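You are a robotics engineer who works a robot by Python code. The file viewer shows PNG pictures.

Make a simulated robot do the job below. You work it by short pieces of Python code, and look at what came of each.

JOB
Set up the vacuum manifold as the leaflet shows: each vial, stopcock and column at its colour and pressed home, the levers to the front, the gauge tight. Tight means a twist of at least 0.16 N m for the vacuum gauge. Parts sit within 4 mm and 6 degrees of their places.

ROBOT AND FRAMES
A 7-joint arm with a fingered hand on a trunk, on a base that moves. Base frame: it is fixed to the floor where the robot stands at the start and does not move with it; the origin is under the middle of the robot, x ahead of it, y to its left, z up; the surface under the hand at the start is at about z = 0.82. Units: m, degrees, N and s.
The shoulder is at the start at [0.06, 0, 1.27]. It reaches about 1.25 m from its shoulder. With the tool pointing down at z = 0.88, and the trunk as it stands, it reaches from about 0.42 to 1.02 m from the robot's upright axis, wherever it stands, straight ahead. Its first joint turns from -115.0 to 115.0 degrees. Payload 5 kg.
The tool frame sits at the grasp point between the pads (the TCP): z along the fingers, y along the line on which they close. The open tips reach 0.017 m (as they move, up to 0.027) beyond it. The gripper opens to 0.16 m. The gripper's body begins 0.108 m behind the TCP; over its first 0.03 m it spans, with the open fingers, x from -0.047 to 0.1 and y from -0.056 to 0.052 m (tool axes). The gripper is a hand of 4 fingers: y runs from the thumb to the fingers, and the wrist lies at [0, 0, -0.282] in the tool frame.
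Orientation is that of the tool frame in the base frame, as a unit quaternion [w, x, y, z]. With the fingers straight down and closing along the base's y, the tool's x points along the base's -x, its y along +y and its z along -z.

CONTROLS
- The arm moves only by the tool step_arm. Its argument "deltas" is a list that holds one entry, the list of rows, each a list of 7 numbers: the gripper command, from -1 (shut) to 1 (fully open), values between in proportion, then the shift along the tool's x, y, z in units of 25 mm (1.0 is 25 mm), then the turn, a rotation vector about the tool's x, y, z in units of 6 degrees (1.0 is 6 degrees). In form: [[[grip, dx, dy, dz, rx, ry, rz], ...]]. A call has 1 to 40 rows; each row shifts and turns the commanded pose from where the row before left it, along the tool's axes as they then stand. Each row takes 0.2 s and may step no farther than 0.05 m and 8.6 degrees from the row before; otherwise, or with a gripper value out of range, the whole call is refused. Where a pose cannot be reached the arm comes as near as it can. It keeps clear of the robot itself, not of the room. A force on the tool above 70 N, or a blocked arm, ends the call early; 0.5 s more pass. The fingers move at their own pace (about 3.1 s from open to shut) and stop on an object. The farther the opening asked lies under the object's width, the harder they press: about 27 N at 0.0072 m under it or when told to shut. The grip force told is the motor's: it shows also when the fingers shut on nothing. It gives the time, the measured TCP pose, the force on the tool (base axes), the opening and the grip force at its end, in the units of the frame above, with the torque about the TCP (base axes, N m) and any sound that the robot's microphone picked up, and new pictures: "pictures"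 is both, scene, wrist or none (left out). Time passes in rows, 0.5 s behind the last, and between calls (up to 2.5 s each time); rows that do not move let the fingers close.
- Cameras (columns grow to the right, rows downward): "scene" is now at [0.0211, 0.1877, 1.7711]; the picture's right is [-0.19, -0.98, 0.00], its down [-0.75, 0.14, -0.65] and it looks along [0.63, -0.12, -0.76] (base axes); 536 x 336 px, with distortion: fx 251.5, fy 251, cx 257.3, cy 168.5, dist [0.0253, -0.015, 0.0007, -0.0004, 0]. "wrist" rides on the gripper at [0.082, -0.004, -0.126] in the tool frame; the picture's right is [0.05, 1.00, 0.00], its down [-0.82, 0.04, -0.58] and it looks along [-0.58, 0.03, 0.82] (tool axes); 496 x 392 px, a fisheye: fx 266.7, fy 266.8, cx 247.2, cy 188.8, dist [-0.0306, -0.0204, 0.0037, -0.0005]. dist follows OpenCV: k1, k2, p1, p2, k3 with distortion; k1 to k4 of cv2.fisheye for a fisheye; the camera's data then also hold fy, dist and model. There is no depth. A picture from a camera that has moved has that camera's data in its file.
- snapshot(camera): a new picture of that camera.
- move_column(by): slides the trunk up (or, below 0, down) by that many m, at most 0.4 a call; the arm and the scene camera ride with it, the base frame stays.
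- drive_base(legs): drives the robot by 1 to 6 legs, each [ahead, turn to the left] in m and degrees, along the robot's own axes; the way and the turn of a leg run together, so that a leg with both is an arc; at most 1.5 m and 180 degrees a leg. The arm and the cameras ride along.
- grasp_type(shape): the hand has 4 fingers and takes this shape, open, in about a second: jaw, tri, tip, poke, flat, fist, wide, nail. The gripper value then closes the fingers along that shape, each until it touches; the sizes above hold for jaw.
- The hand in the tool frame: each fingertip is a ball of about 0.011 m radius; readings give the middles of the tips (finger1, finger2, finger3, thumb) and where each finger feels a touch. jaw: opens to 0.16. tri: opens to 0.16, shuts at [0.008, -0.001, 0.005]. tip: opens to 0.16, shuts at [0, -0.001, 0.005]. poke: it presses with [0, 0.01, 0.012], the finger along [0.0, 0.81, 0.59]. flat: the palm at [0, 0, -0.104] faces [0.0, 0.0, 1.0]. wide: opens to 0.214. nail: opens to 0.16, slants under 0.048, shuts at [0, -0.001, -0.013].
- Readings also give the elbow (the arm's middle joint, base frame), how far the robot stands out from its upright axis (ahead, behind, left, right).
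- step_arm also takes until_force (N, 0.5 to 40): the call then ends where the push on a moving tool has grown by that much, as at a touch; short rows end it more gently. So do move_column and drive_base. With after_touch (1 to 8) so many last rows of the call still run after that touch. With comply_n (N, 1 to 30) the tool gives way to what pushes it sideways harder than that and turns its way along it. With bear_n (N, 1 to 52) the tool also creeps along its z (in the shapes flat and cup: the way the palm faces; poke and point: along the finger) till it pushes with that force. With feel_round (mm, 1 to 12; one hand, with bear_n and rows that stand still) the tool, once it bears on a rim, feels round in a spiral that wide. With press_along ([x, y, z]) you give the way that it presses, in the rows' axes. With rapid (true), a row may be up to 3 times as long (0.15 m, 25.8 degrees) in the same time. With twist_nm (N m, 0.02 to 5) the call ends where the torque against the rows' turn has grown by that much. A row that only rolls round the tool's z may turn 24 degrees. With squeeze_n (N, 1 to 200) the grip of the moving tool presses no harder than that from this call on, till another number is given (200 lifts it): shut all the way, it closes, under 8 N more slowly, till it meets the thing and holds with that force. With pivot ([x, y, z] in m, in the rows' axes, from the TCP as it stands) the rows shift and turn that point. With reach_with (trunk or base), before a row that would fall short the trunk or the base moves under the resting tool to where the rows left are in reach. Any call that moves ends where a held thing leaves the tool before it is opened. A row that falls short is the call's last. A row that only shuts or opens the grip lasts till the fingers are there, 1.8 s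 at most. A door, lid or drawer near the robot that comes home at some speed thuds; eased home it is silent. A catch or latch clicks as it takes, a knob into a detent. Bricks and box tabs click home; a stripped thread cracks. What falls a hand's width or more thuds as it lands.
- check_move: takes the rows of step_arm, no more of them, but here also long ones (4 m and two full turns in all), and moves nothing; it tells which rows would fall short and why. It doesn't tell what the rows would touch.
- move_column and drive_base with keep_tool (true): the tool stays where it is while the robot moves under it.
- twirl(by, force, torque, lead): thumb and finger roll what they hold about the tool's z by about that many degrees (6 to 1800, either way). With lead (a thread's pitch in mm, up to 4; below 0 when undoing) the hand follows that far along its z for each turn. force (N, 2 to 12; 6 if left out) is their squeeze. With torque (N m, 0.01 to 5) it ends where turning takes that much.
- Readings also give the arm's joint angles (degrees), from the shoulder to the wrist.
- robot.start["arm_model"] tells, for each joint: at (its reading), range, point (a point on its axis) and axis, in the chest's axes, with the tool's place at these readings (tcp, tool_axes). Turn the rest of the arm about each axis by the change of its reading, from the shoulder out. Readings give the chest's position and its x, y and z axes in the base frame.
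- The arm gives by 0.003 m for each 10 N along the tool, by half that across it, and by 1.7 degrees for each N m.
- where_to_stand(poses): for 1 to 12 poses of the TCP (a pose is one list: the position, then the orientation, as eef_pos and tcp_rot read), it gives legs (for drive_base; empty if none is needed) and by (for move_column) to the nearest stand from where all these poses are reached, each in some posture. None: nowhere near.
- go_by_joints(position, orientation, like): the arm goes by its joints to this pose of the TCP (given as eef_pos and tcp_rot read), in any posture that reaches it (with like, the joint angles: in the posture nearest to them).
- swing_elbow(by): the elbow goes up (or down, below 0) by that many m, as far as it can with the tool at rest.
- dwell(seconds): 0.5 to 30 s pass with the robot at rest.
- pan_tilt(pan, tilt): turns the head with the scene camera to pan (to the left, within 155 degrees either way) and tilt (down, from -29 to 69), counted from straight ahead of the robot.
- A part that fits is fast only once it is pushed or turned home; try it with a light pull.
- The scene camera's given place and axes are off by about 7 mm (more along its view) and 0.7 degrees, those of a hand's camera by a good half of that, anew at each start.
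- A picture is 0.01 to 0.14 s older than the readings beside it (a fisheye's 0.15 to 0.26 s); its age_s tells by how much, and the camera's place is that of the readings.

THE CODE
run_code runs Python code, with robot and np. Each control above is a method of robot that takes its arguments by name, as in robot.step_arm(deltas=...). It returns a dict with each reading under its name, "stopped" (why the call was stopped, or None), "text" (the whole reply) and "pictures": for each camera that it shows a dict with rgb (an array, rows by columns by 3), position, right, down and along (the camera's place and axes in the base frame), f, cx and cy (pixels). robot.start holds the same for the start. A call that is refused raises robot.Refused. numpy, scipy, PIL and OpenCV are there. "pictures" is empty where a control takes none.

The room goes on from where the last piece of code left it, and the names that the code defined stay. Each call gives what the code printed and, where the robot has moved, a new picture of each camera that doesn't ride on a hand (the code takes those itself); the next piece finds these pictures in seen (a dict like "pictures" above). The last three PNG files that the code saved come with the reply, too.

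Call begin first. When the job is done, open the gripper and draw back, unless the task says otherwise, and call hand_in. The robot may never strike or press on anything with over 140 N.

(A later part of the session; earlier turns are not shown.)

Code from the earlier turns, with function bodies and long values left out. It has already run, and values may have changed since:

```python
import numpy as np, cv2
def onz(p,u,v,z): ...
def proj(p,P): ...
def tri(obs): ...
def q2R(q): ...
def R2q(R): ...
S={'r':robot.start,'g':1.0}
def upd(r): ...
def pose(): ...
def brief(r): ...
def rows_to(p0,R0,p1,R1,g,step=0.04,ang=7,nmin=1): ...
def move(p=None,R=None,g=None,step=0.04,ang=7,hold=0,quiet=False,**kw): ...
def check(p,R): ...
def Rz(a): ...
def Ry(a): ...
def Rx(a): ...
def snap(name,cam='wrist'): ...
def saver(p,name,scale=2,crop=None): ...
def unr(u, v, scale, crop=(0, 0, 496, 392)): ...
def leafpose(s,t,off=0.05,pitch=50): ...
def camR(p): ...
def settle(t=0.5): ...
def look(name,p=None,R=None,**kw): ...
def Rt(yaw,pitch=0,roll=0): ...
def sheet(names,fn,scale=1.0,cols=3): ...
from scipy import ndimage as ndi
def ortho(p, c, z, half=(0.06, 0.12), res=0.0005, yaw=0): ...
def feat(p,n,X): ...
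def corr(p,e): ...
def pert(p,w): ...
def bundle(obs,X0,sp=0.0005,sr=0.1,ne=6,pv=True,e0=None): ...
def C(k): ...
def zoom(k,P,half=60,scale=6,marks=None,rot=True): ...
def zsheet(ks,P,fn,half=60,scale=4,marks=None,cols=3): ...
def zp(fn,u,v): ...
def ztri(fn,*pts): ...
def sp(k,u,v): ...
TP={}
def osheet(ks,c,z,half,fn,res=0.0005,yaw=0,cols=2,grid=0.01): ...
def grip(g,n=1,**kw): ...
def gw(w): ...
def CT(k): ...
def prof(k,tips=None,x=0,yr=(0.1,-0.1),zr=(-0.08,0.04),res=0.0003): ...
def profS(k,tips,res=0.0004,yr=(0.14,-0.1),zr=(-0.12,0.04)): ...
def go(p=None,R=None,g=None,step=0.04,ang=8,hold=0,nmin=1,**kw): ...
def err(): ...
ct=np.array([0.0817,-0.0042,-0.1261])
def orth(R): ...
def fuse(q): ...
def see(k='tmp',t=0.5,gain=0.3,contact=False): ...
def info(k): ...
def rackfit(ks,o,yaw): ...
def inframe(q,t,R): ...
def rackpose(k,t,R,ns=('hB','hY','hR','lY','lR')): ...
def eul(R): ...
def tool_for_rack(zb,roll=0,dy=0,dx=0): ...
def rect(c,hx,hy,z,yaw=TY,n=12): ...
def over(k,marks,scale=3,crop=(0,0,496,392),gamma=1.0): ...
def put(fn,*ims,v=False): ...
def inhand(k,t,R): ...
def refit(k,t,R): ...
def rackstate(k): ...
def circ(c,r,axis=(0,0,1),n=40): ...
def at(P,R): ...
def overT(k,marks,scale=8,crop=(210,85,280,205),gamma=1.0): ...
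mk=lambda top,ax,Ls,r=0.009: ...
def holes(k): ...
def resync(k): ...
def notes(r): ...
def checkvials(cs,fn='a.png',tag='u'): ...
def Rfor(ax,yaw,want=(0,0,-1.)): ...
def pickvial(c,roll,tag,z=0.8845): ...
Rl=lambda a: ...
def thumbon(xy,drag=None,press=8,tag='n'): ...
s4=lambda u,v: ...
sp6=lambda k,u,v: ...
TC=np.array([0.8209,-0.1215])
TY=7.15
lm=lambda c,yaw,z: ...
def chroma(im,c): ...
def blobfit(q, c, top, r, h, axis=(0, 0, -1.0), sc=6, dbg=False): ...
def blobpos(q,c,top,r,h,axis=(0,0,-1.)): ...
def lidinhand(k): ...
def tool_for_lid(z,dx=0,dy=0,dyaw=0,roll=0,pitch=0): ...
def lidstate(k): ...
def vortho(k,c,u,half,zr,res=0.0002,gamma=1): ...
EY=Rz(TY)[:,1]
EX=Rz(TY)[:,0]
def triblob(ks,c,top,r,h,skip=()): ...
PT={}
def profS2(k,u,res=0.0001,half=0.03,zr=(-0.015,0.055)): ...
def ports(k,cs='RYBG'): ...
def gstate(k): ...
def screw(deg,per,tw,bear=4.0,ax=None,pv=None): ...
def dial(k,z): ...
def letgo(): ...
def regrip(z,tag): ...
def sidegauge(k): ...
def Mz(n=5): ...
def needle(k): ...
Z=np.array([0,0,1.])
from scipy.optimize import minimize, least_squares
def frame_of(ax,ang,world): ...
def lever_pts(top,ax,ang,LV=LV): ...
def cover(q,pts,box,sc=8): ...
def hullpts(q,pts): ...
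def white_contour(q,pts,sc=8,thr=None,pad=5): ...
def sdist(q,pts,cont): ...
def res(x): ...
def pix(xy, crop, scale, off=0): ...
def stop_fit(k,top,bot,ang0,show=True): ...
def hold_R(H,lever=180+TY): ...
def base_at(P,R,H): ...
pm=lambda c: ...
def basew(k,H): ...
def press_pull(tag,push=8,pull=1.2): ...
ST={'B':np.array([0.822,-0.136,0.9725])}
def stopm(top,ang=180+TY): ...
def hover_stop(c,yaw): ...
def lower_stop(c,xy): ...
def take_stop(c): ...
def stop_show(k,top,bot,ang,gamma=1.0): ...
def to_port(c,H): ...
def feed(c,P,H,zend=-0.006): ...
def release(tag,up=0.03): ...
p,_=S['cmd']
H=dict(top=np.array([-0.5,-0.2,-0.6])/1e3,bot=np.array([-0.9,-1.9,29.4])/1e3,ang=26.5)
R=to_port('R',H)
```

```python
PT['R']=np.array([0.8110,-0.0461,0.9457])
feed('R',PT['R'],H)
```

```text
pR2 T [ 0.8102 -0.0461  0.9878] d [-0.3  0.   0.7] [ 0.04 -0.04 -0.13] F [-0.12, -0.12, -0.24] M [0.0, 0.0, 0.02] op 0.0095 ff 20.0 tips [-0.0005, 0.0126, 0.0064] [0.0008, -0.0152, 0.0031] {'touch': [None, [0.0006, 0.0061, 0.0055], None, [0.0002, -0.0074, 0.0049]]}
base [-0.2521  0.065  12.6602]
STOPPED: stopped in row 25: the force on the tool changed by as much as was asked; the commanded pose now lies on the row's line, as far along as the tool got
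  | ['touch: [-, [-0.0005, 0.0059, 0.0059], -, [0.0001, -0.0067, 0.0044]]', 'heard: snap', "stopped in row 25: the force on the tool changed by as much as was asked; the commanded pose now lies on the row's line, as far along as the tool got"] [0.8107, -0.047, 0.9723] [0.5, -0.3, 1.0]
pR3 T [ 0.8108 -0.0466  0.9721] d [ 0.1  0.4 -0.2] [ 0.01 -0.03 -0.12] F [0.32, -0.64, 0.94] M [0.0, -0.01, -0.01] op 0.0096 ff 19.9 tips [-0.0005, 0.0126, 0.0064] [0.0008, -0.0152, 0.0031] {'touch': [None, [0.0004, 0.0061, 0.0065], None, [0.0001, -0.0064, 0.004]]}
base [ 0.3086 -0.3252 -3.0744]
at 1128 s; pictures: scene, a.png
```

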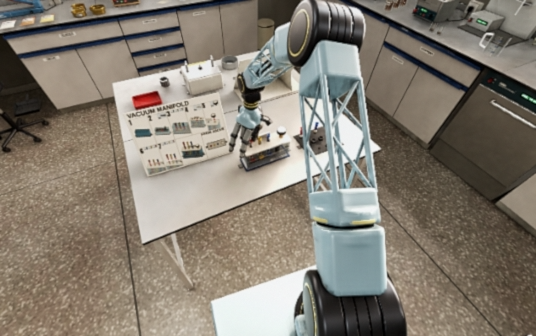

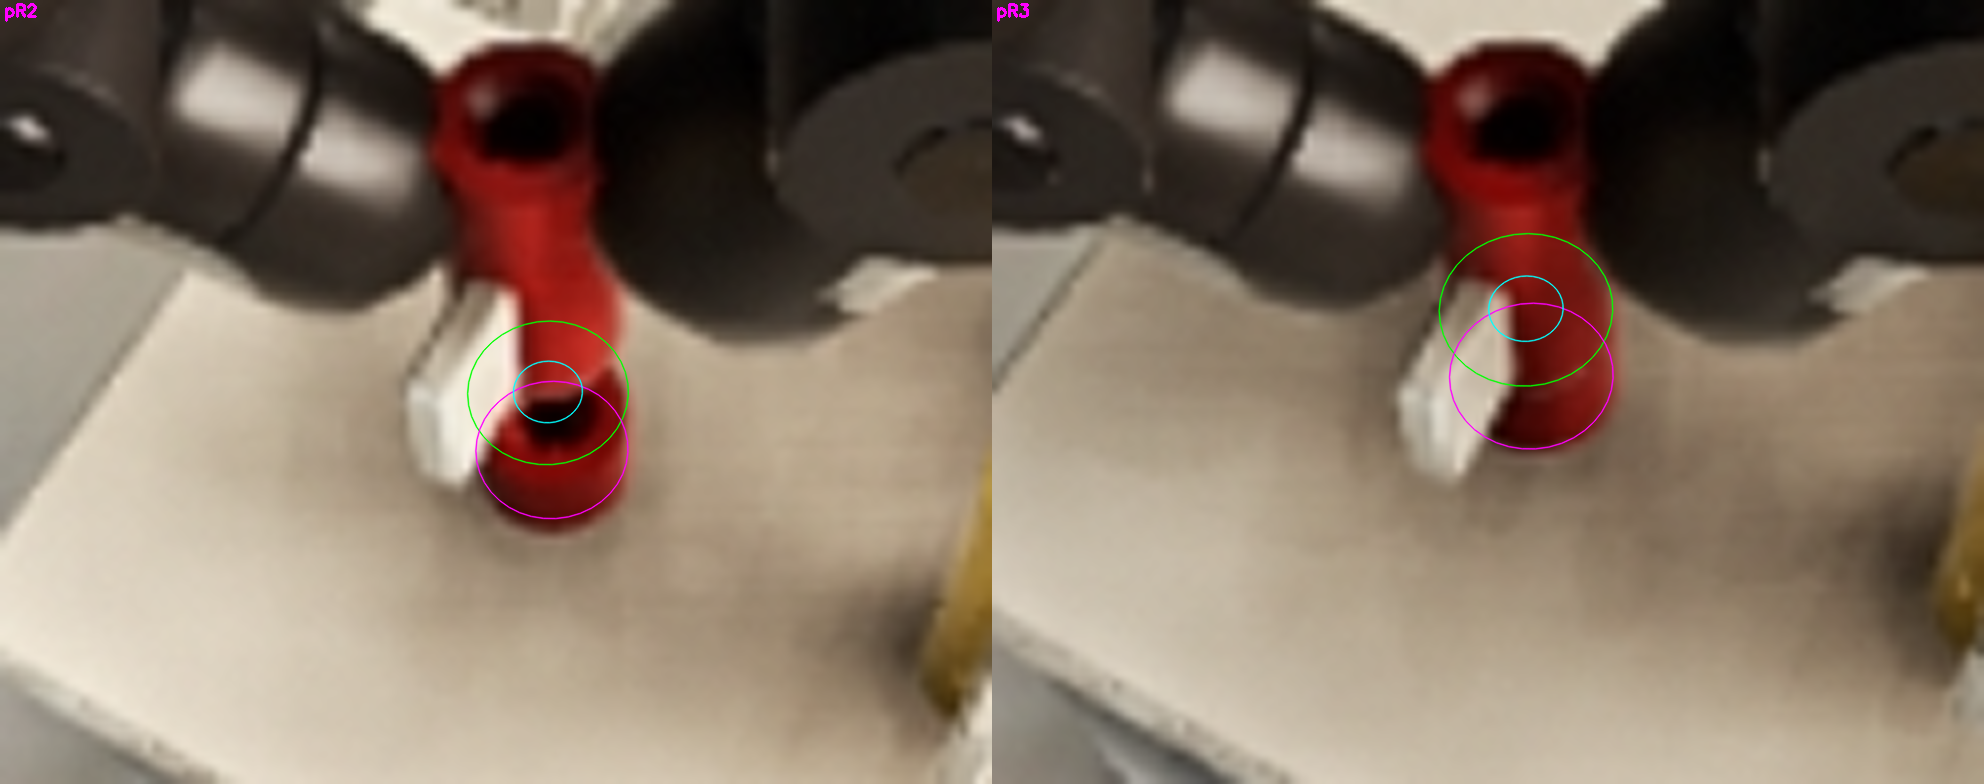

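```python
resync('pR3')
press_pull('pR5',pull=0.7)
r=release('pR6')
assert not r['stopped']
ST['R']=np.array([0.811,-0.0461,0.9725])
p,_=S['cmd'];go([p[0],p[1],1.04],step=0.02)
R=Rt(TY)
ims=[]
for c in 'RYB':
    go(np.array([*ST[c][:2],1.03])+EX*0.05+EY*0.004,R,step=0.02,hold=1)
    k='L'+c;see(k);see(k)
    u,v=proj(C(k),ST[c]-Z*0.015).astype(int);ims.append(over(k,stopm(ST[c]),9,(u-35,v-45,u+35,v+35),gamma=1.5))
put('a.png',*ims);put('b.png',over('LY',[],2))
```

```text
| ['touch: [-, [0.0, 0.0061, 0.0059], -, [-0.0001, -0.0076, 0.004]]'] [0.81, -0.0478, 0.9707] [2.3, -1.9, 8.0]
pR5a T [ 0.8101 -0.0474  0.9705] d [-0.7 -0.8  2.4] [-0.02 -0.07  0.1 ] F [1.29, -1.19, 7.06] M [-0.02, -0.01, -0.03] op 0.0099 ff 20.0 tips [-0.0005, 0.0126, 0.0064] [0.0008, -0.0152, 0.0031] {'touch': [None, [0.0, 0.0061, 0.0056], None, [0.0006, -0.0065, 0.0047]]}
  | ['touch: [-, [0.0002, 0.006, 0.0058], -, [-0.0001, -0.0067, 0.0041]]'] [0.8096, -0.0466, 0.9727] [0.26, -1.26, 0.99]
  up 0.5 [0.8097, -0.0466, 0.973] [-0.32, -0.93, -1.63]
pR5b T [ 0.8096 -0.0457  0.973 ] d [-1.2  0.9  0.4] [0.02 0.05 0.11] F [-0.7, -0.38, -1.6] M [0.01, -0.01, -0.01] op 0.0099 ff 19.8 tips [-0.0005, 0.0126, 0.0064] [0.0008, -0.0152, 0.0031] {'touch': [None, [0.0005, 0.0059, 0.0057], None, [-0.0009, -0.0065, 0.0037]]}
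  | ['touch: [-, [0.0001, 0.0059, 0.0067], -, [-0.0001, -0.0069, 0.0047]]'] [0.8098, -0.0466, 0.9728] [-0.83, -0.5, -0.29]
  | [] [0.8098, -0.0466, 0.9728] [-0.26, -0.06, 0.11]
  | [] [0.8101, -0.046, 1.0012] [-0.1, -0.2, -0.2]
pR6 T [ 0.8103 -0.0459  1.0018] d [-0.8  1.  -1. ] [-0.02 -0.05  0.1 ] F [-0.13, -0.33, 0.23] M [-0.03, -0.03, 0.01] op 0.0266 ff 0.1 tips [-0.0003, 0.0236, 0.0058] [0.0, -0.0255, 0.0043] {}
at 1146 s; pictures: scene, a.png, b.png
```

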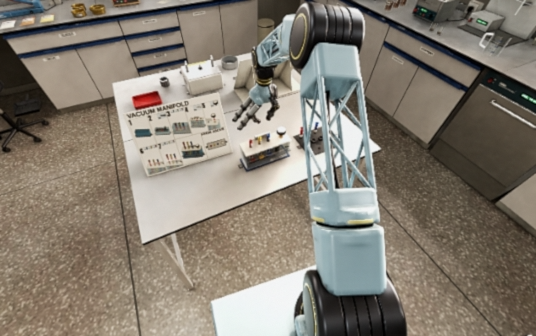

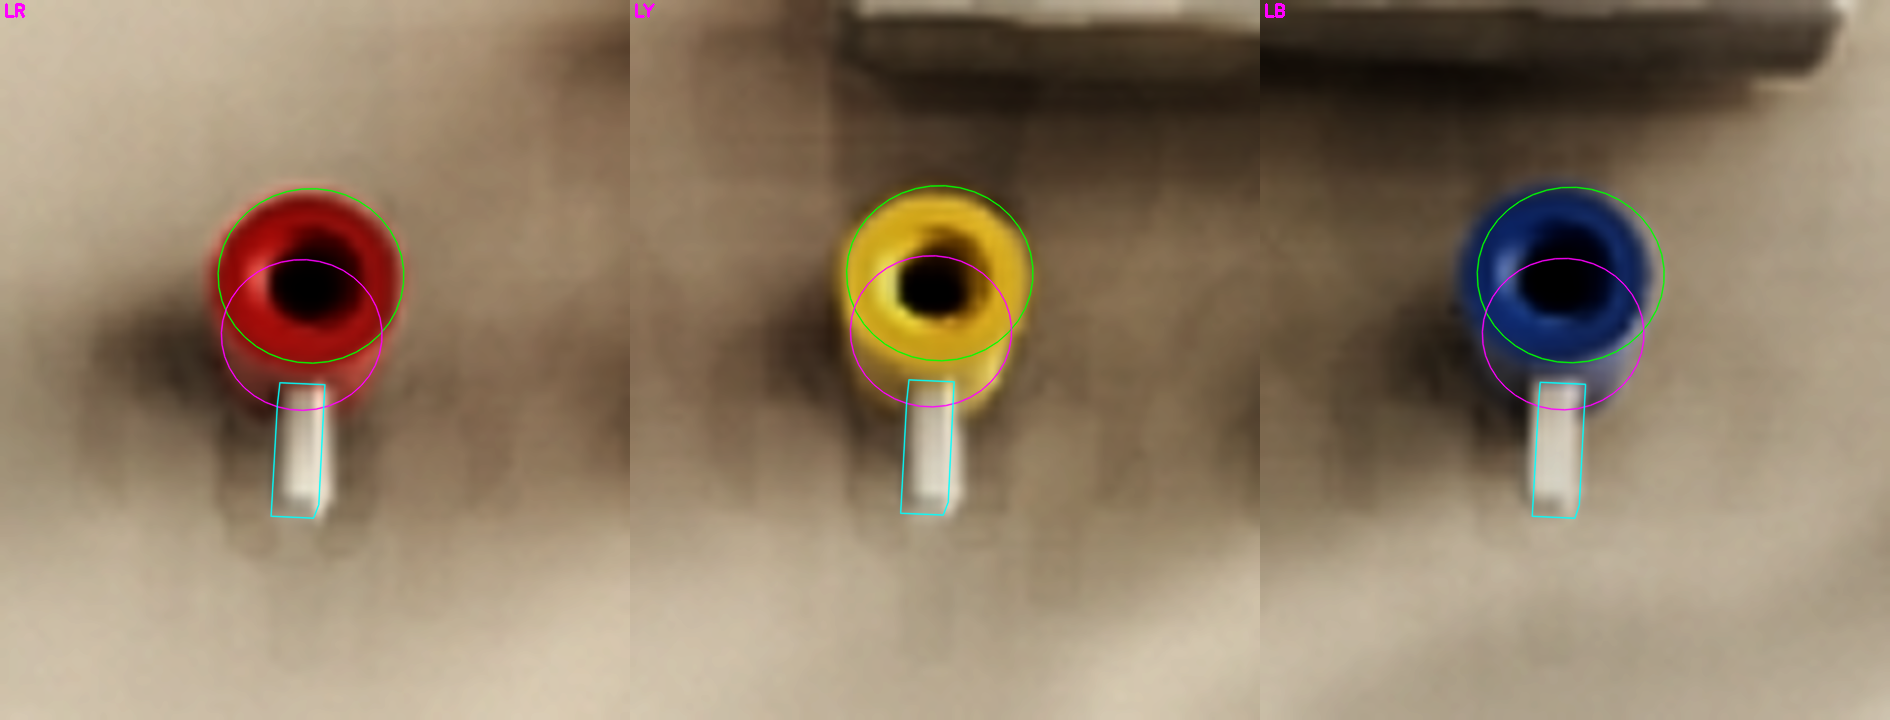

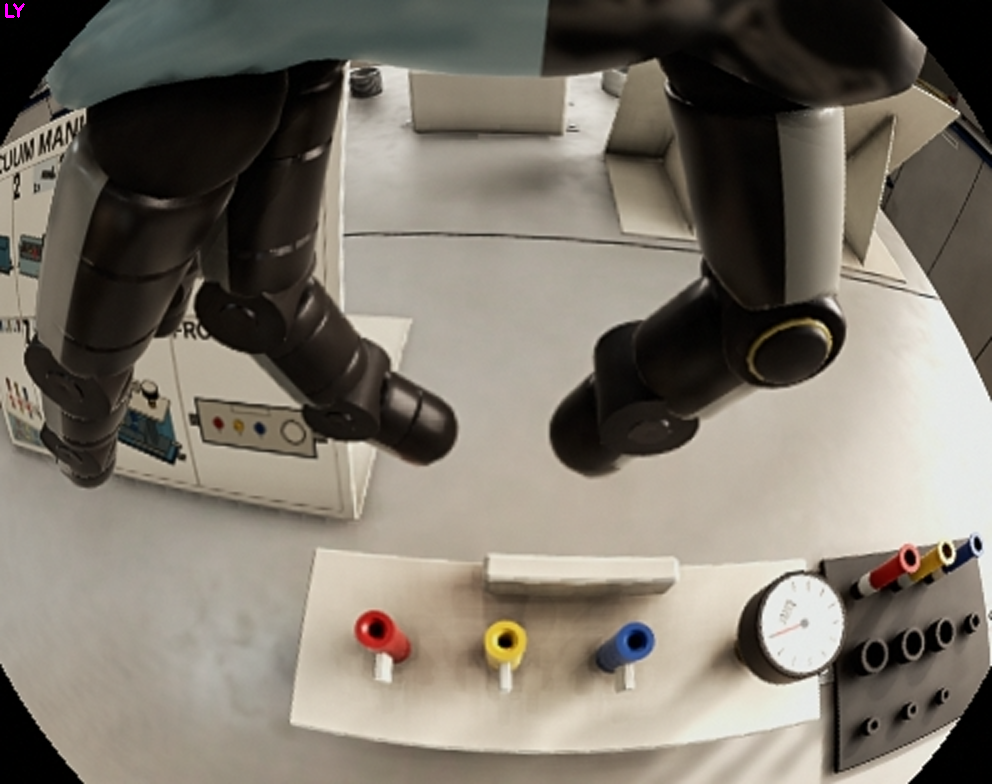

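```python
print(ct)
go([0.74,-0.12,1.06],Rt(TY),step=0.03)
go([0.73,-0.12,1.06],Rt(TY-90),ang=8)
R=Rt(TY-180)
go([0.73,-0.10,1.06],R,ang=8,hold=1)
def camat(P,R): return np.array(P)-R@ct
ims=[]
for c in 'Y':
    p=camat(np.array([*ST[c][:2],1.075])+EX*0.002,R);print(p)
    r=go([p[0],p[1],1.02],R,step=0.02);r=go(p,R,step=0.01,until_force=3);notes(r)
    k='M'+c;see(k);see(k);info(k)
put('b.png',over('MY',[],3))
print(S['r']['joint angles'])
```

```text
[ 0.0817 -0.0042 -0.1261]
[ 0.7376 -0.1044  0.9489]
  | [] [0.7369, -0.1043, 0.9487] [-0.3, -0.1, -0.9]
MY T [ 0.7372 -0.104   0.9488] d [-0.5  0.4 -0.1] [ 0.08  0.08 -0.07] F [-0.11, 0.1, -0.53] M [0.0, 0.0, -0.03] op 0.027 ff 0.1 tips [-0.0003, 0.0236, 0.0058] [0.0, -0.0255, 0.0043] {}
[-10.3, 49.3, -26.4, 99.5, 32.4, 39.0, 49.0]
at 1158 s; pictures: scene, b.png
```

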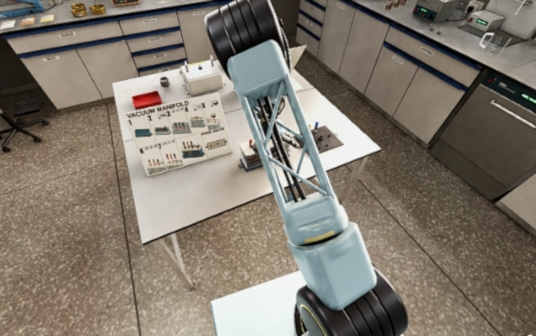

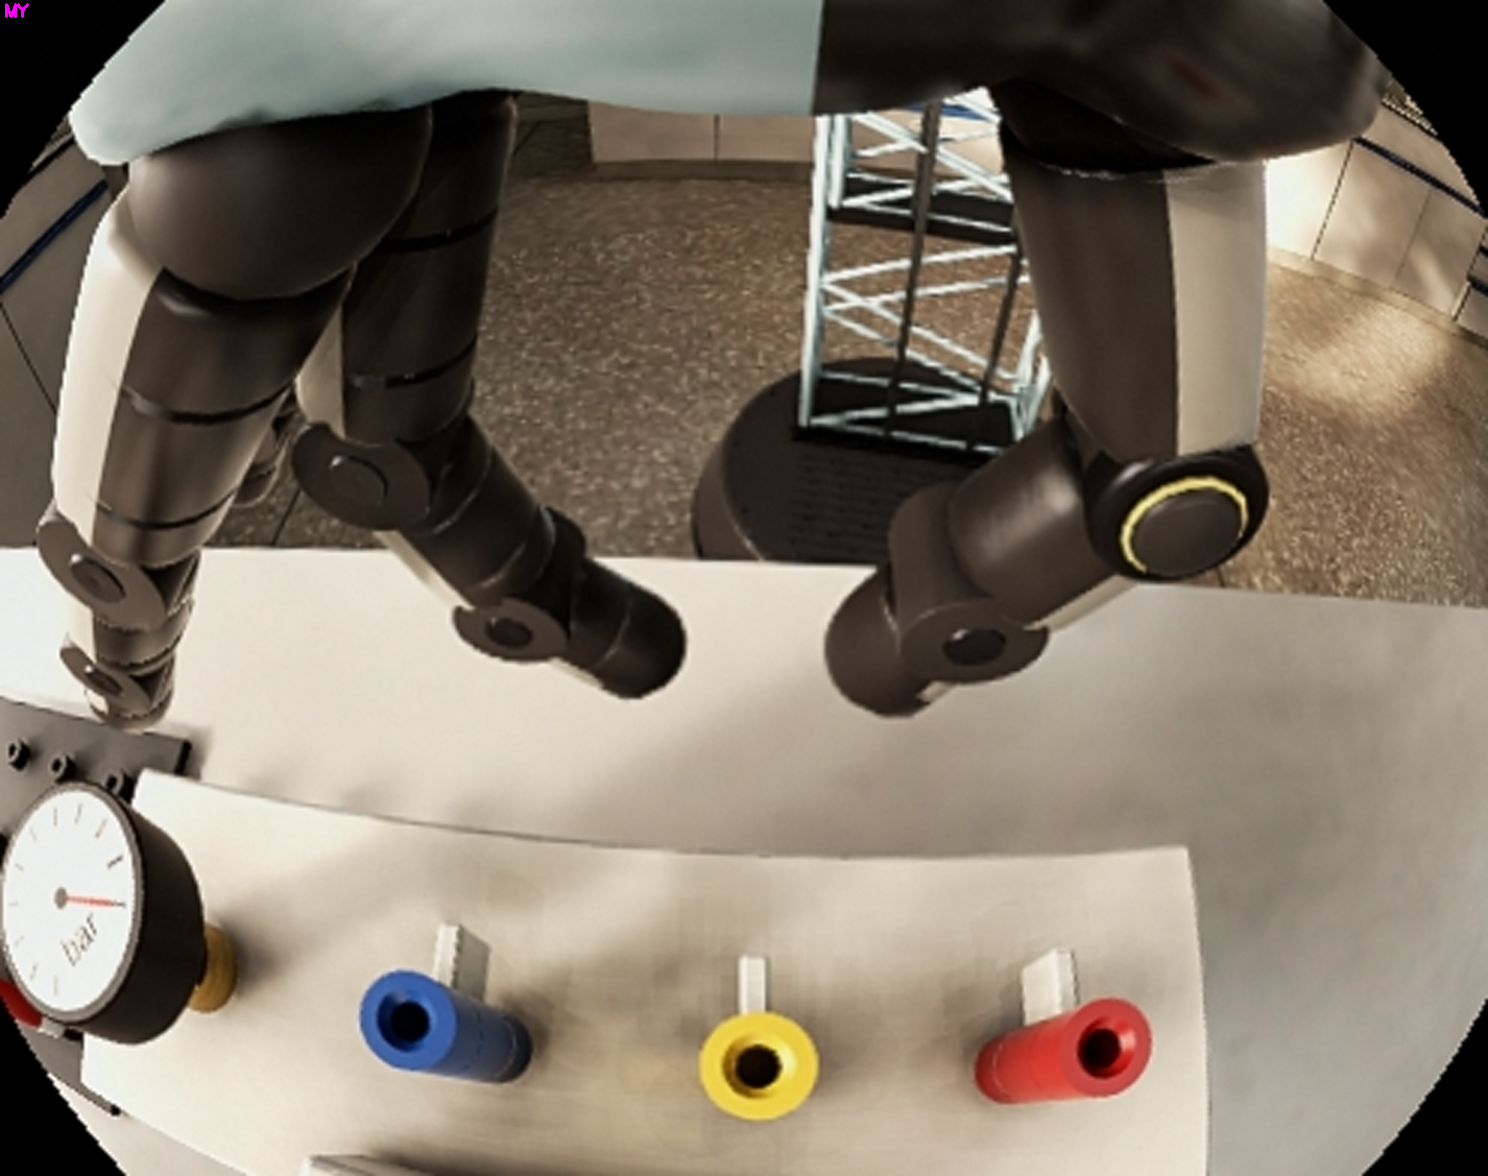

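```python
for c in 'RYB':
    p=camat(np.array([*ST[c][:2],1.058])-EX*0.010,R)
    r=go(p,R,step=0.01,until_force=3)
    k='M'+c;see(k);see(k);info(k)
def lev_ortho(k,c,z,res=0.00005,half=(0.022,0.013)):
    q=C(k);a=np.arange(0.010,-0.022,-res);b=np.arange(half[1],-half[1],-res);A,B=np.meshgrid(a,b,indexing='ij')
    P=np.array([*ST[c][:2],z])+A[...,None]*EX+B[...,None]*EY
    uv=proj(q,P).astype(np.float32);return cv2.remap(np.ascontiguousarray(q['rgb']),uv[...,0],uv[...,1],cv2.INTER_CUBIC),a,b
ims=[]
for c in 'RYB':
    im,a,b=lev_ortho('M'+c,c,0.9587);im=(255*(im/255.)**1.5).astype(np.uint8);im=im.copy()
    for y in (-0.002,0,0.002): x=int(np.argmin(abs(b-y)));cv2.line(im,(x,0),(x,im.shape[0]),(0,255,0),1)
    ims.append(im)
put('a.png',*ims)
```

```text
MR T [ 0.7205 -0.0616  0.9315] d [-0.1  0.1 -0.4] [ 0.08  0.08 -0.11] F [0.18, -0.09, -0.37] M [-0.01, 0.02, 0.01] op 0.027 ff 0.0 tips [-0.0003, 0.0236, 0.0058] [0.0, -0.0255, 0.0043] {}
MY T [ 0.7258 -0.1057  0.9312] d [ 0.1  0.2 -0.7] [ 0.06  0.08 -0.04] F [-0.02, -0.08, -0.04] M [0.03, -0.01, -0.01] op 0.027 ff 0.0 tips [-0.0003, 0.0236, 0.0058] [0.0, -0.0255, 0.0043] {}
MB T [ 0.7315 -0.1514  0.9319] d [-0.1  0.2  0. ] [0.09 0.04 0.03] F [-0.33, -0.15, 0.27] M [-0.02, -0.03, 0.02] op 0.027 ff 0.0 tips [-0.0003, 0.0236, 0.0058] [0.0, -0.0255, 0.0043] {}
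at 1168 s; pictures: scene, a.png
```

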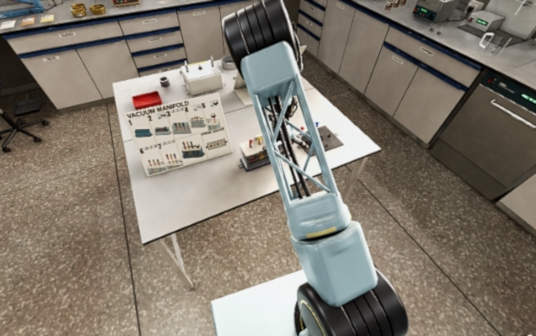

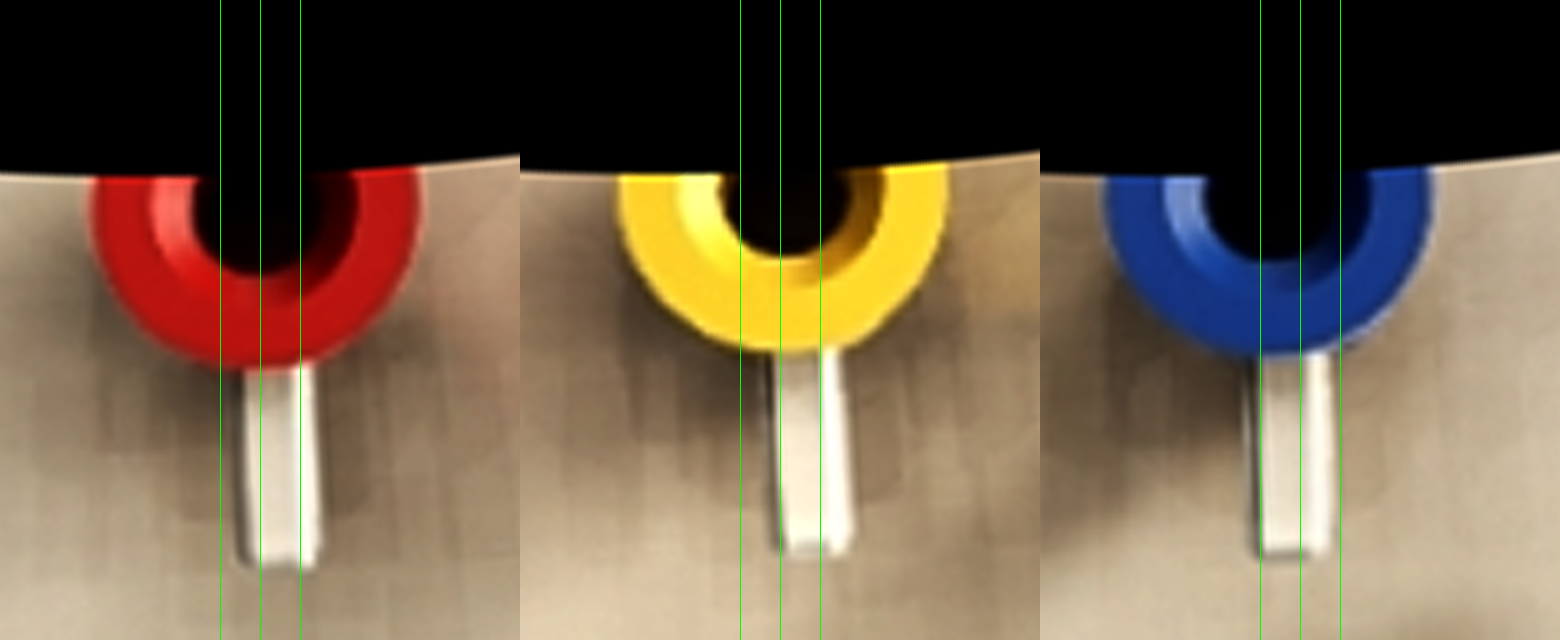

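```python
def edge_sub(pr,lo,hi,sign):
    g=np.gradient(ndi.gaussian_filter1d(pr,3))*sign;i=lo+int(np.argmax(g[lo:hi]))
    w=np.clip(g[i-10:i+11]-0.5*g[i],0,None);return float((np.arange(i-10,i+11)*w).sum()/w.sum())
def lid_yaw(k,y0,y1,z=0.9335):
    q=C(k);res=0.0001;a=np.arange(-0.034,-0.048,-res);b=np.arange(y0,y1,0.001);A,B=np.meshgrid(a,b,indexing='ij')
    P=np.array([*TC[:2],z])+A[...,None]*EX+B[...,None]*EY;uv=proj(q,P).astype(np.float32)
    im=cv2.remap(np.ascontiguousarray(q['rgb']),uv[...,0],uv[...,1],cv2.INTER_CUBIC).astype(float)
    f=im[...,0]-im[...,2];f=ndi.gaussian_filter1d(f,2,axis=1)
    e=np.array([edge_sub(f[:,j],25,115,-1) for j in range(len(b))]);x=a[0]-e*res
    s=least_squares(lambda p:(p[0]+p[1]*(b-b.mean())-x)*1000,[x.mean(),0],loss='soft_l1',f_scale=0.1)
    return -np.degrees(s.x[1]),s.x[0],np.std(s.fun)
def lever_ang(k,c,z=0.9587,dbg=False):
    res=0.00005;im,a,b=lev_ortho(k,c,z);g=im.astype(float).mean(2);rows=[i for i in range(len(a)) if -0.0158<a[i]<-0.0095][::8]
    E=[]
    for i in rows:
        pr=g[i-4:i+4].mean(0);R_=edge_sub(pr,260,370,-1);L_=edge_sub(pr,int(R_)-90,int(R_)-55,1);E.append((a[i],b[0]-L_*res,b[0]-R_*res))
    E=np.array(E);sl=[np.degrees(np.polyfit(E[:,0],E[:,j],1)[0]) for j in (1,2)]
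    # body centre at its top
    im2,a,b=lev_ortho(k,c,0.9725);f={'R':lambda i:i[...,0]-i[...,1],'B':lambda i:i[...,2]-i[...,0],'Y':lambda i:i[...,1]-i[...,2]}[c](im2.astype(float))
    cs=[]
    for i in range(len(a)):
        if -0.004<a[i]<-0.0005 and i%8==0:
            pr=f[i];cs.append(b[0]-res*(edge_sub(pr,60,190,1)+edge_sub(pr,330,460,-1))/2)
    yc=np.median(cs);mid=(E[:,1].mean()+E[:,2].mean())/2
    print(k,c,'slopes',np.round(sl,1),'width',round((E[:,1]-E[:,2]).mean()*1e3,2),'body y',round(yc*1e3,2),'lever y',round(mid*1e3,2),'by centre',round(np.degrees((mid-yc)/E[:,0].mean()),1))
for c,y in zip('RYB',(0.075,0.03,-0.015)):
    lever_ang('M'+c,c);print('   lid',lid_yaw('M'+c,y-0.07,min(y+0.07,0.108)))
osheet(['MR','MY','MB'],np.array(TC[:2])+EY[:2]*0.03-EX[:2]*0.02,0.9335,(0.035,0.12),'a.png',res=0.0002,yaw=TY,cols=1)
```

```text
MR R slopes [1.5 3.2] width 3.57 body y -0.2 lever y -1.04 by centre 3.8
   lid (np.float64(-0.008494139555909903), np.float64(-0.040464494640778954), np.float64(1.364693004178889))
MY Y slopes [3.  4.1] width 3.54 body y -0.49 lever y -1.61 by centre 5.1
   lid (np.float64(0.4870160243408894), np.float64(-0.04152970372700707), np.float64(1.4288047522886518))
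MB B slopes [1.2 0.9] width 3.61 body y 1.01 lever y 0.19 by centre 3.7
   lid (np.float64(1.5940079574980355), np.float64(-0.040988715215667895), np.float64(1.2755534476200068))
at 1168 s; pictures: a.png
```

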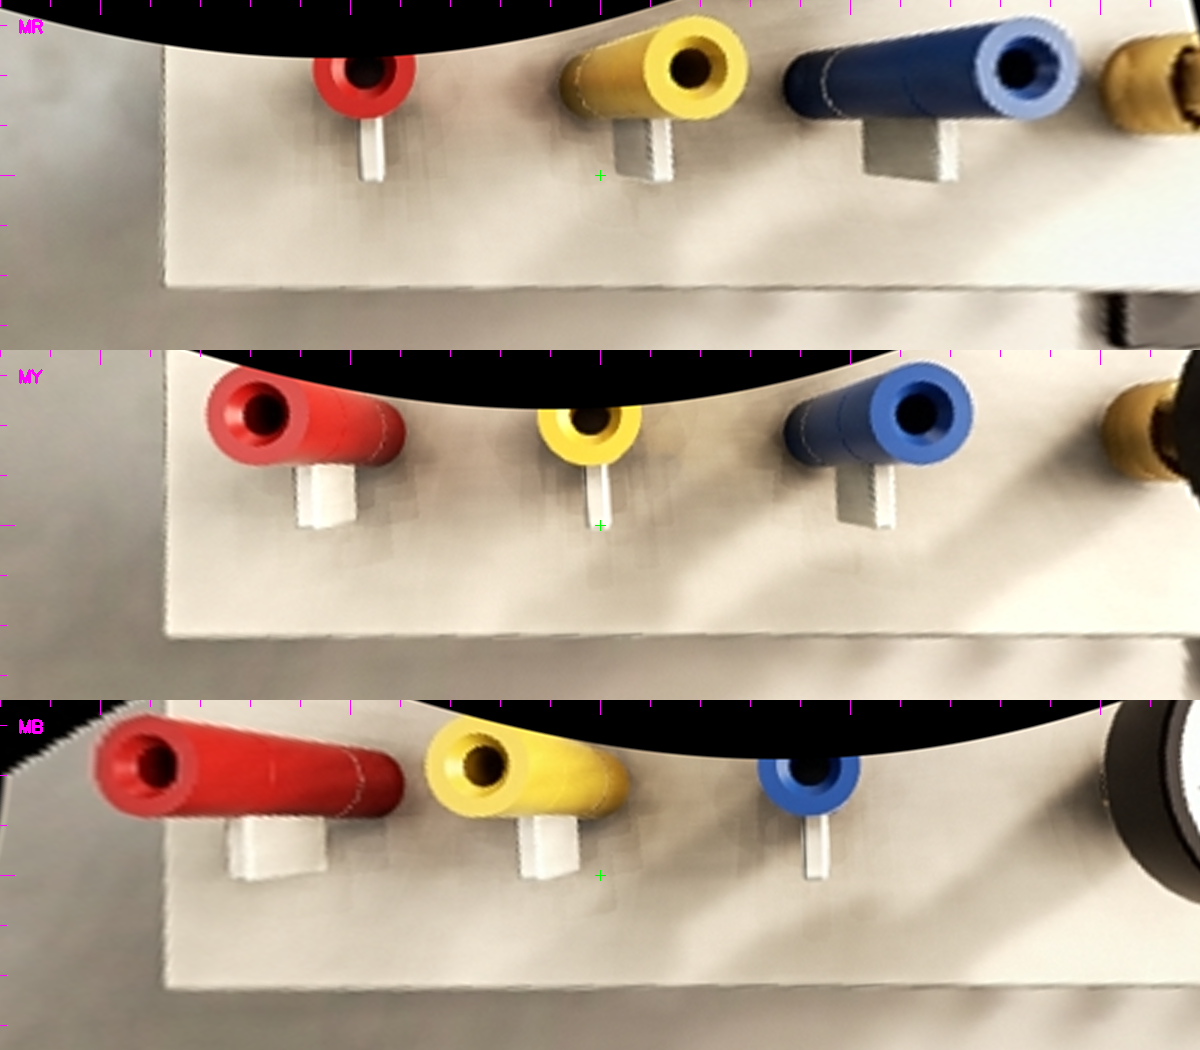

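```python
c='Y'
for i,(dx,dy) in enumerate([(-0.004,-0.0005),(-0.001,-0.002),(-0.007,-0.0012)]):
    p=camat(np.array([*ST[c][:2],1.058])+EX*dx+EY*dy,R)
    r=go(p,R,step=0.01,until_force=3)
    k='MY%d'%i;see(k);see(k);lever_ang(k,c)
ims=[]
for i in range(3):
    im,a,b=lev_ortho('MY%d'%i,c,0.9587);im=(255*(im/255.)**1.5).astype(np.uint8);im=im.copy()
    ims.append(im)
put('a.png',*ims)
```

```text
MY0 Y slopes [5.8 2.9] width 3.55 body y -0.5 lever y -1.54 by centre 4.7
MY1 Y slopes [5.8 1.7] width 3.67 body y -0.1 lever y -1.21 by centre 5.1
MY2 Y slopes [2.1 2.9] width 3.39 body y -0.57 lever y -1.64 by centre 4.9
at 1175 s; pictures: scene, a.png
```

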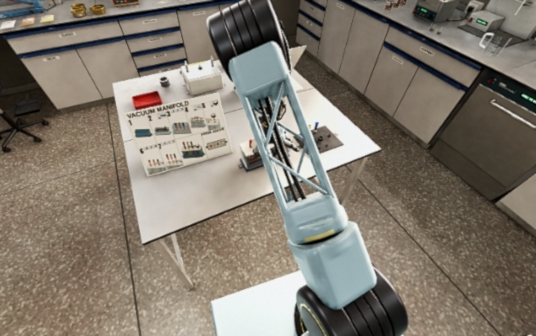

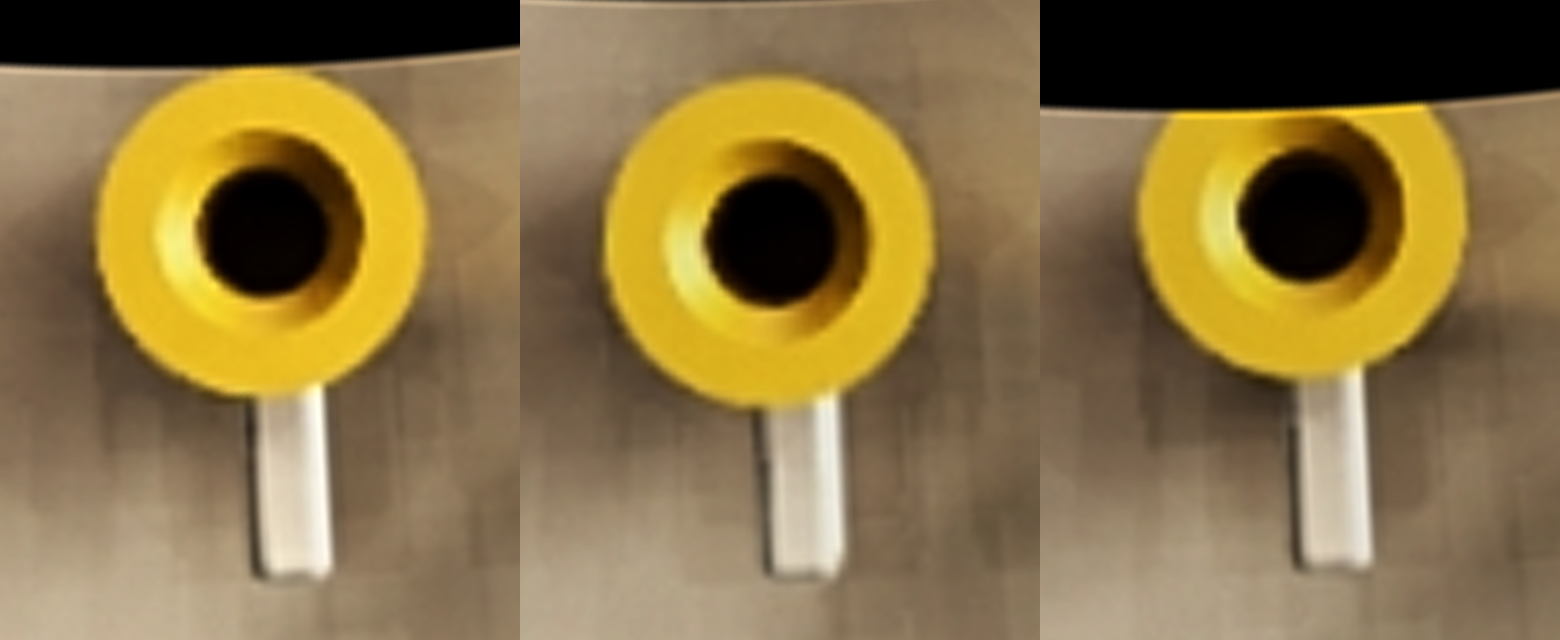

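```python
p,_=S['cmd']
go(p-EX*0.01+[0,0,0.12],R,step=0.03)
YC=TY-270
R=Rt(YC)
go([0.80,-0.30,1.07],Rt(TY-225),step=0.03,ang=8)
go([0.89,-0.35,1.0],R,g=gw(0.034),step=0.03,ang=8,hold=1)
see('K0');see('K0');print(S['r']['joint angles'])
go([0.85,-0.33,0.95],R,step=0.03,hold=1);see('K1');see('K1')
go([0.94,-0.36,0.95],R,step=0.03,hold=1);see('K2');see('K2')
go([0.894,-0.3496,0.93],R,step=0.03,hold=1);see('K3');see('K3')
print(S['r']['joint angles'])
CP={}
for c in 'RYB':
    top,er=triblob(['S1','S2','S3','K0','K1','K2','K3','sY3','sR3'],c,[*TP['c'+c][:2],0.895],0.008,0.043);print(c,top,np.abs(er).max(),len(er));CP[c]=top
def colm(top,ax=-Z): return [circ(top,0.0105,ax),circ(top+ax*0.043,0.00725,ax),circ(top+ax*0.058,0.00725,ax)]
ims=[over(k,sum([colm(np.array([*CP[c][:2],0.895])) for c in 'RYB'],[]),4,(124,0,372,196)) for k in ['K0','K1','K2','K3']]
put('a.png',np.hstack(ims[:2]),np.hstack(ims[2:]),v=True)
```

```text
[5.3, 71.5, -46.0, 51.6, 45.7, 71.5, 130.9]
[5.9, 76.4, -45.3, 50.2, 48.4, 67.9, 130.9]
R [ 0.8953 -0.3495  0.899 ] 2.8 7
Y [ 0.9012 -0.3939  0.8983] 0.5 4
B [ 0.9076 -0.4387  0.8984] 0.7 3
at 1188 s; pictures: scene, a.png
```

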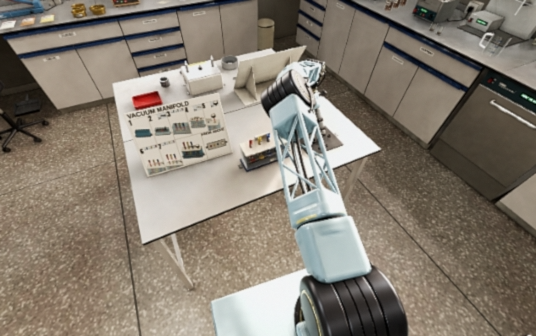

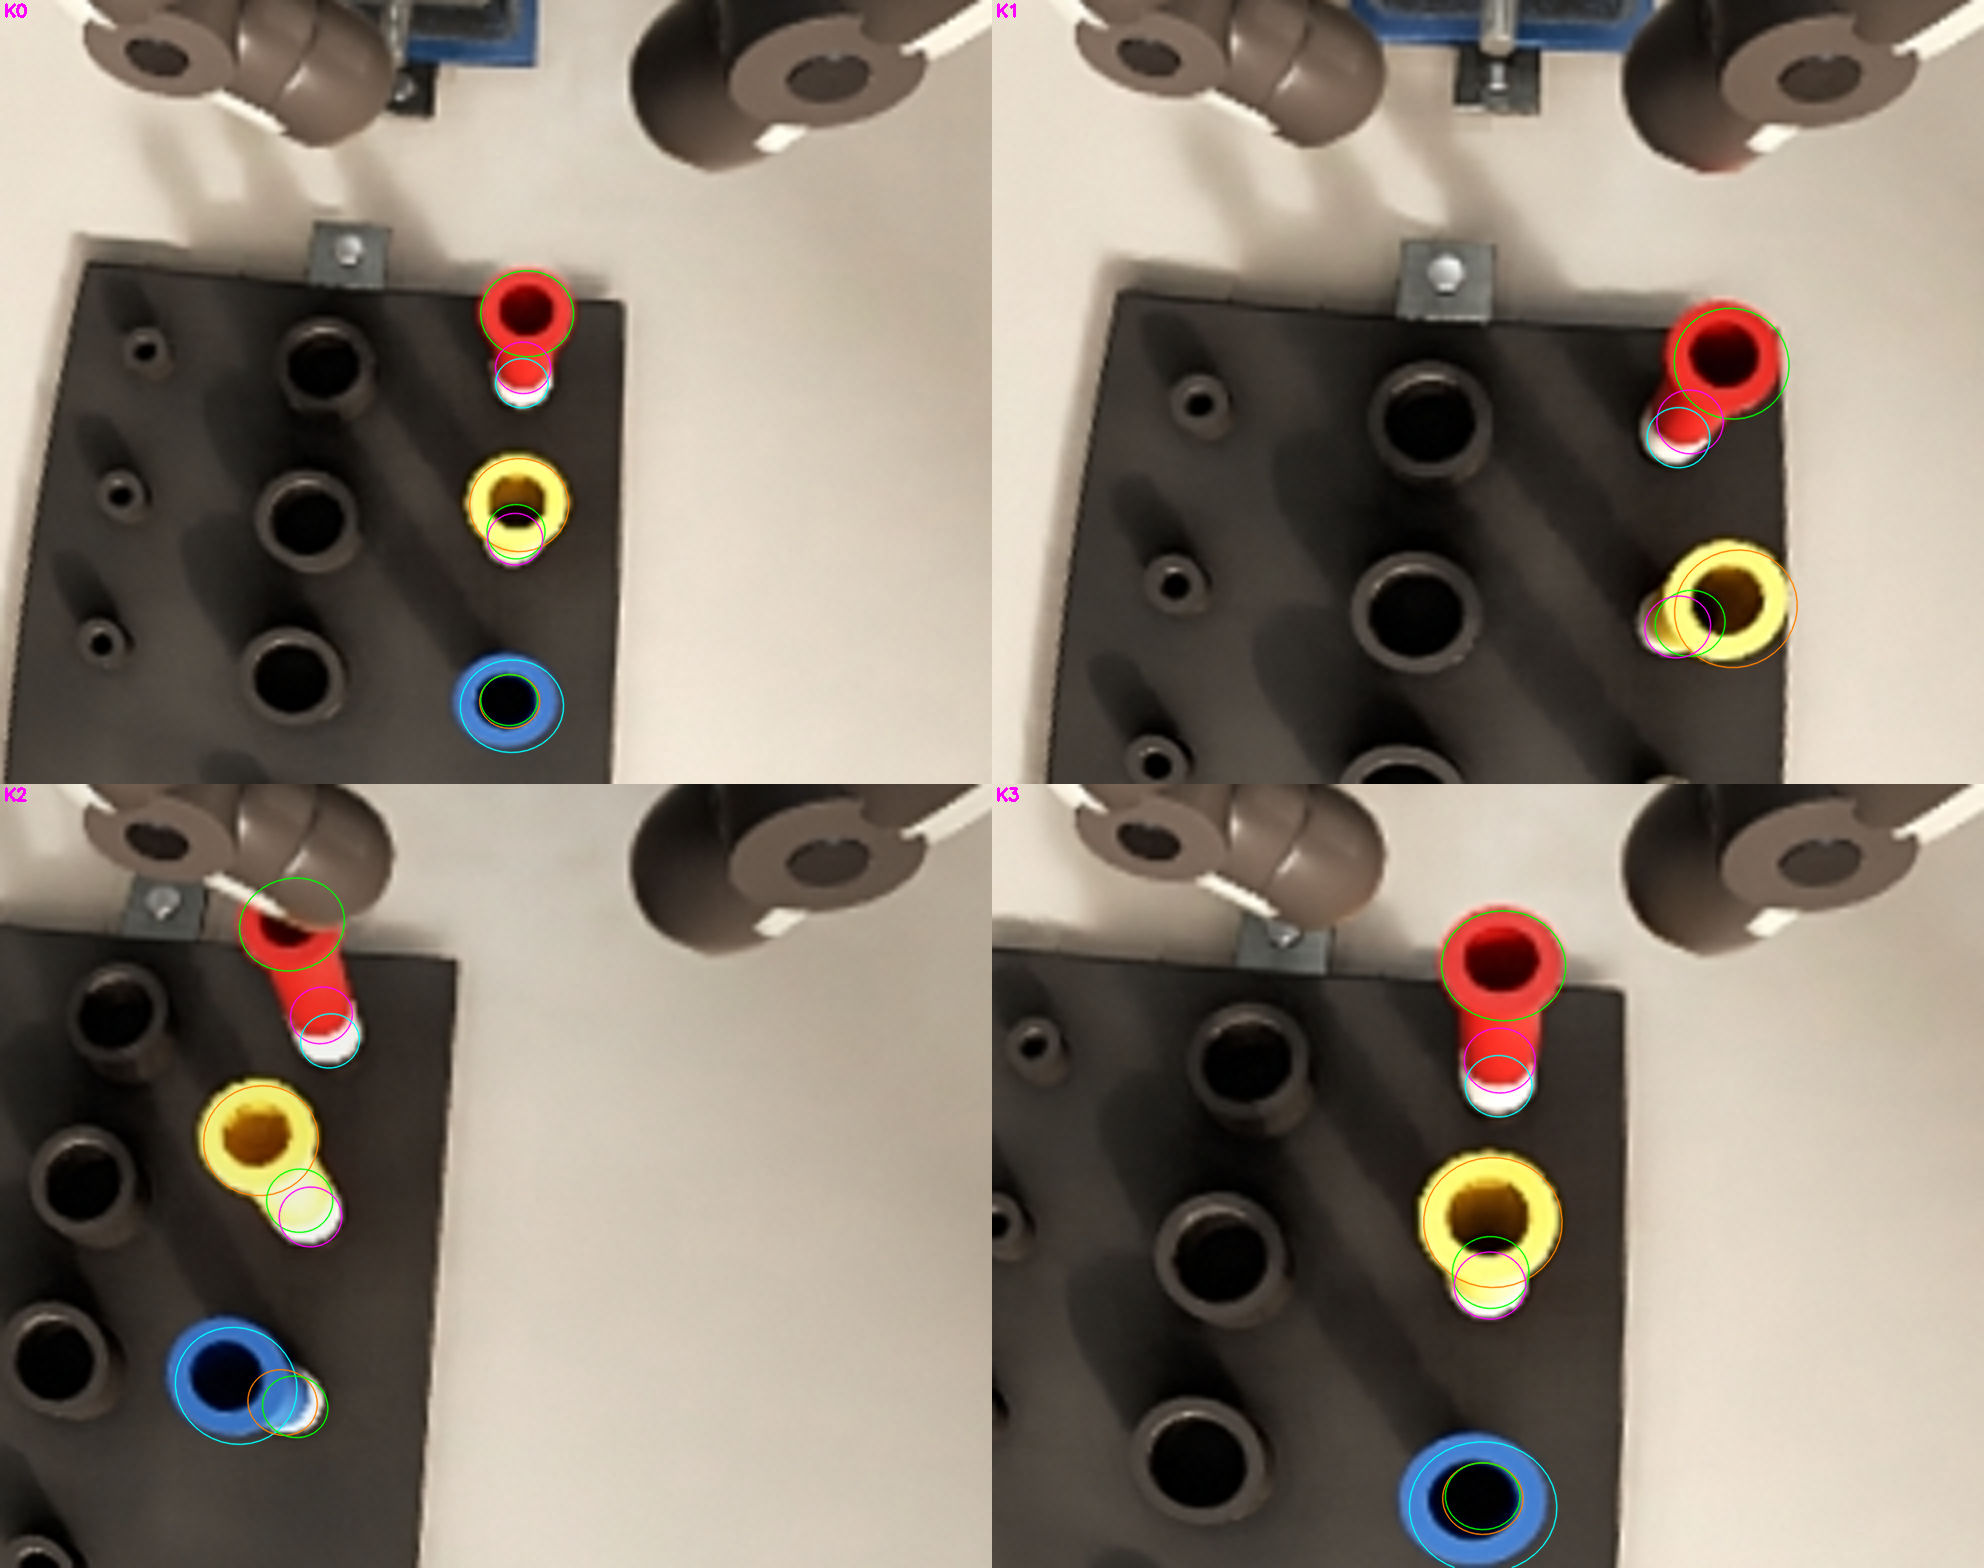

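```python
CP={'R':np.array([0.8950,-0.3489,0.895]),'Y':np.array([0.9004,-0.3931,0.895]),'B':np.array([0.9060,-0.4376,0.895])}
ZG=0.867
def col_show(k,top,bot,gamma=1.0,sc=8,crop=(195,110,299,238)):
    top=np.array(top)/1e3;bot=np.array(bot)/1e3;ax=(bot-top)/np.linalg.norm(bot-top)
    return overT(k,[circ(top,0.0105,ax),circ(bot-ax*0.015,0.00725,ax),circ(bot,0.00725,ax),circ(top,0.006,ax)],sc,crop,gamma=gamma)
def lower_col(c):
    off=R@np.array([0,-0.0006,0])
    go(np.array([*CP[c][:2],0.92])-off,R,g=gw(0.032),step=0.02,hold=1);see('c'+c+'1');see('c'+c+'1')
    r=go(np.array([*CP[c][:2],ZG])-off,R,step=0.005,until_force=2.5);notes(r)
    k='c'+c+'3';see(k);see(k);info(k)
    put('a.png',over(k,[],2)[:,:],cv2.resize(col_show(k,[0,-0.6,-28],[0,-0.6,30]),None,fx=784/1024,fy=784/1024))
lower_col('R')
```

```text
| [] [0.8928, -0.3506, 0.8655] [0.1, 0.1, 0.7]
cR3 T [ 0.8938 -0.3496  0.8666] d [-0.6 -0.6 -0.3] [-0.2   0.02  0.23] F [-0.08, -0.33, -0.27] M [-0.01, 0.01, -0.01] op 0.0317 ff 0.1 tips [0.0003, 0.0261, 0.0055] [0.0002, -0.0282, 0.0052] {}
at 1194 s; pictures: scene, a.png
```

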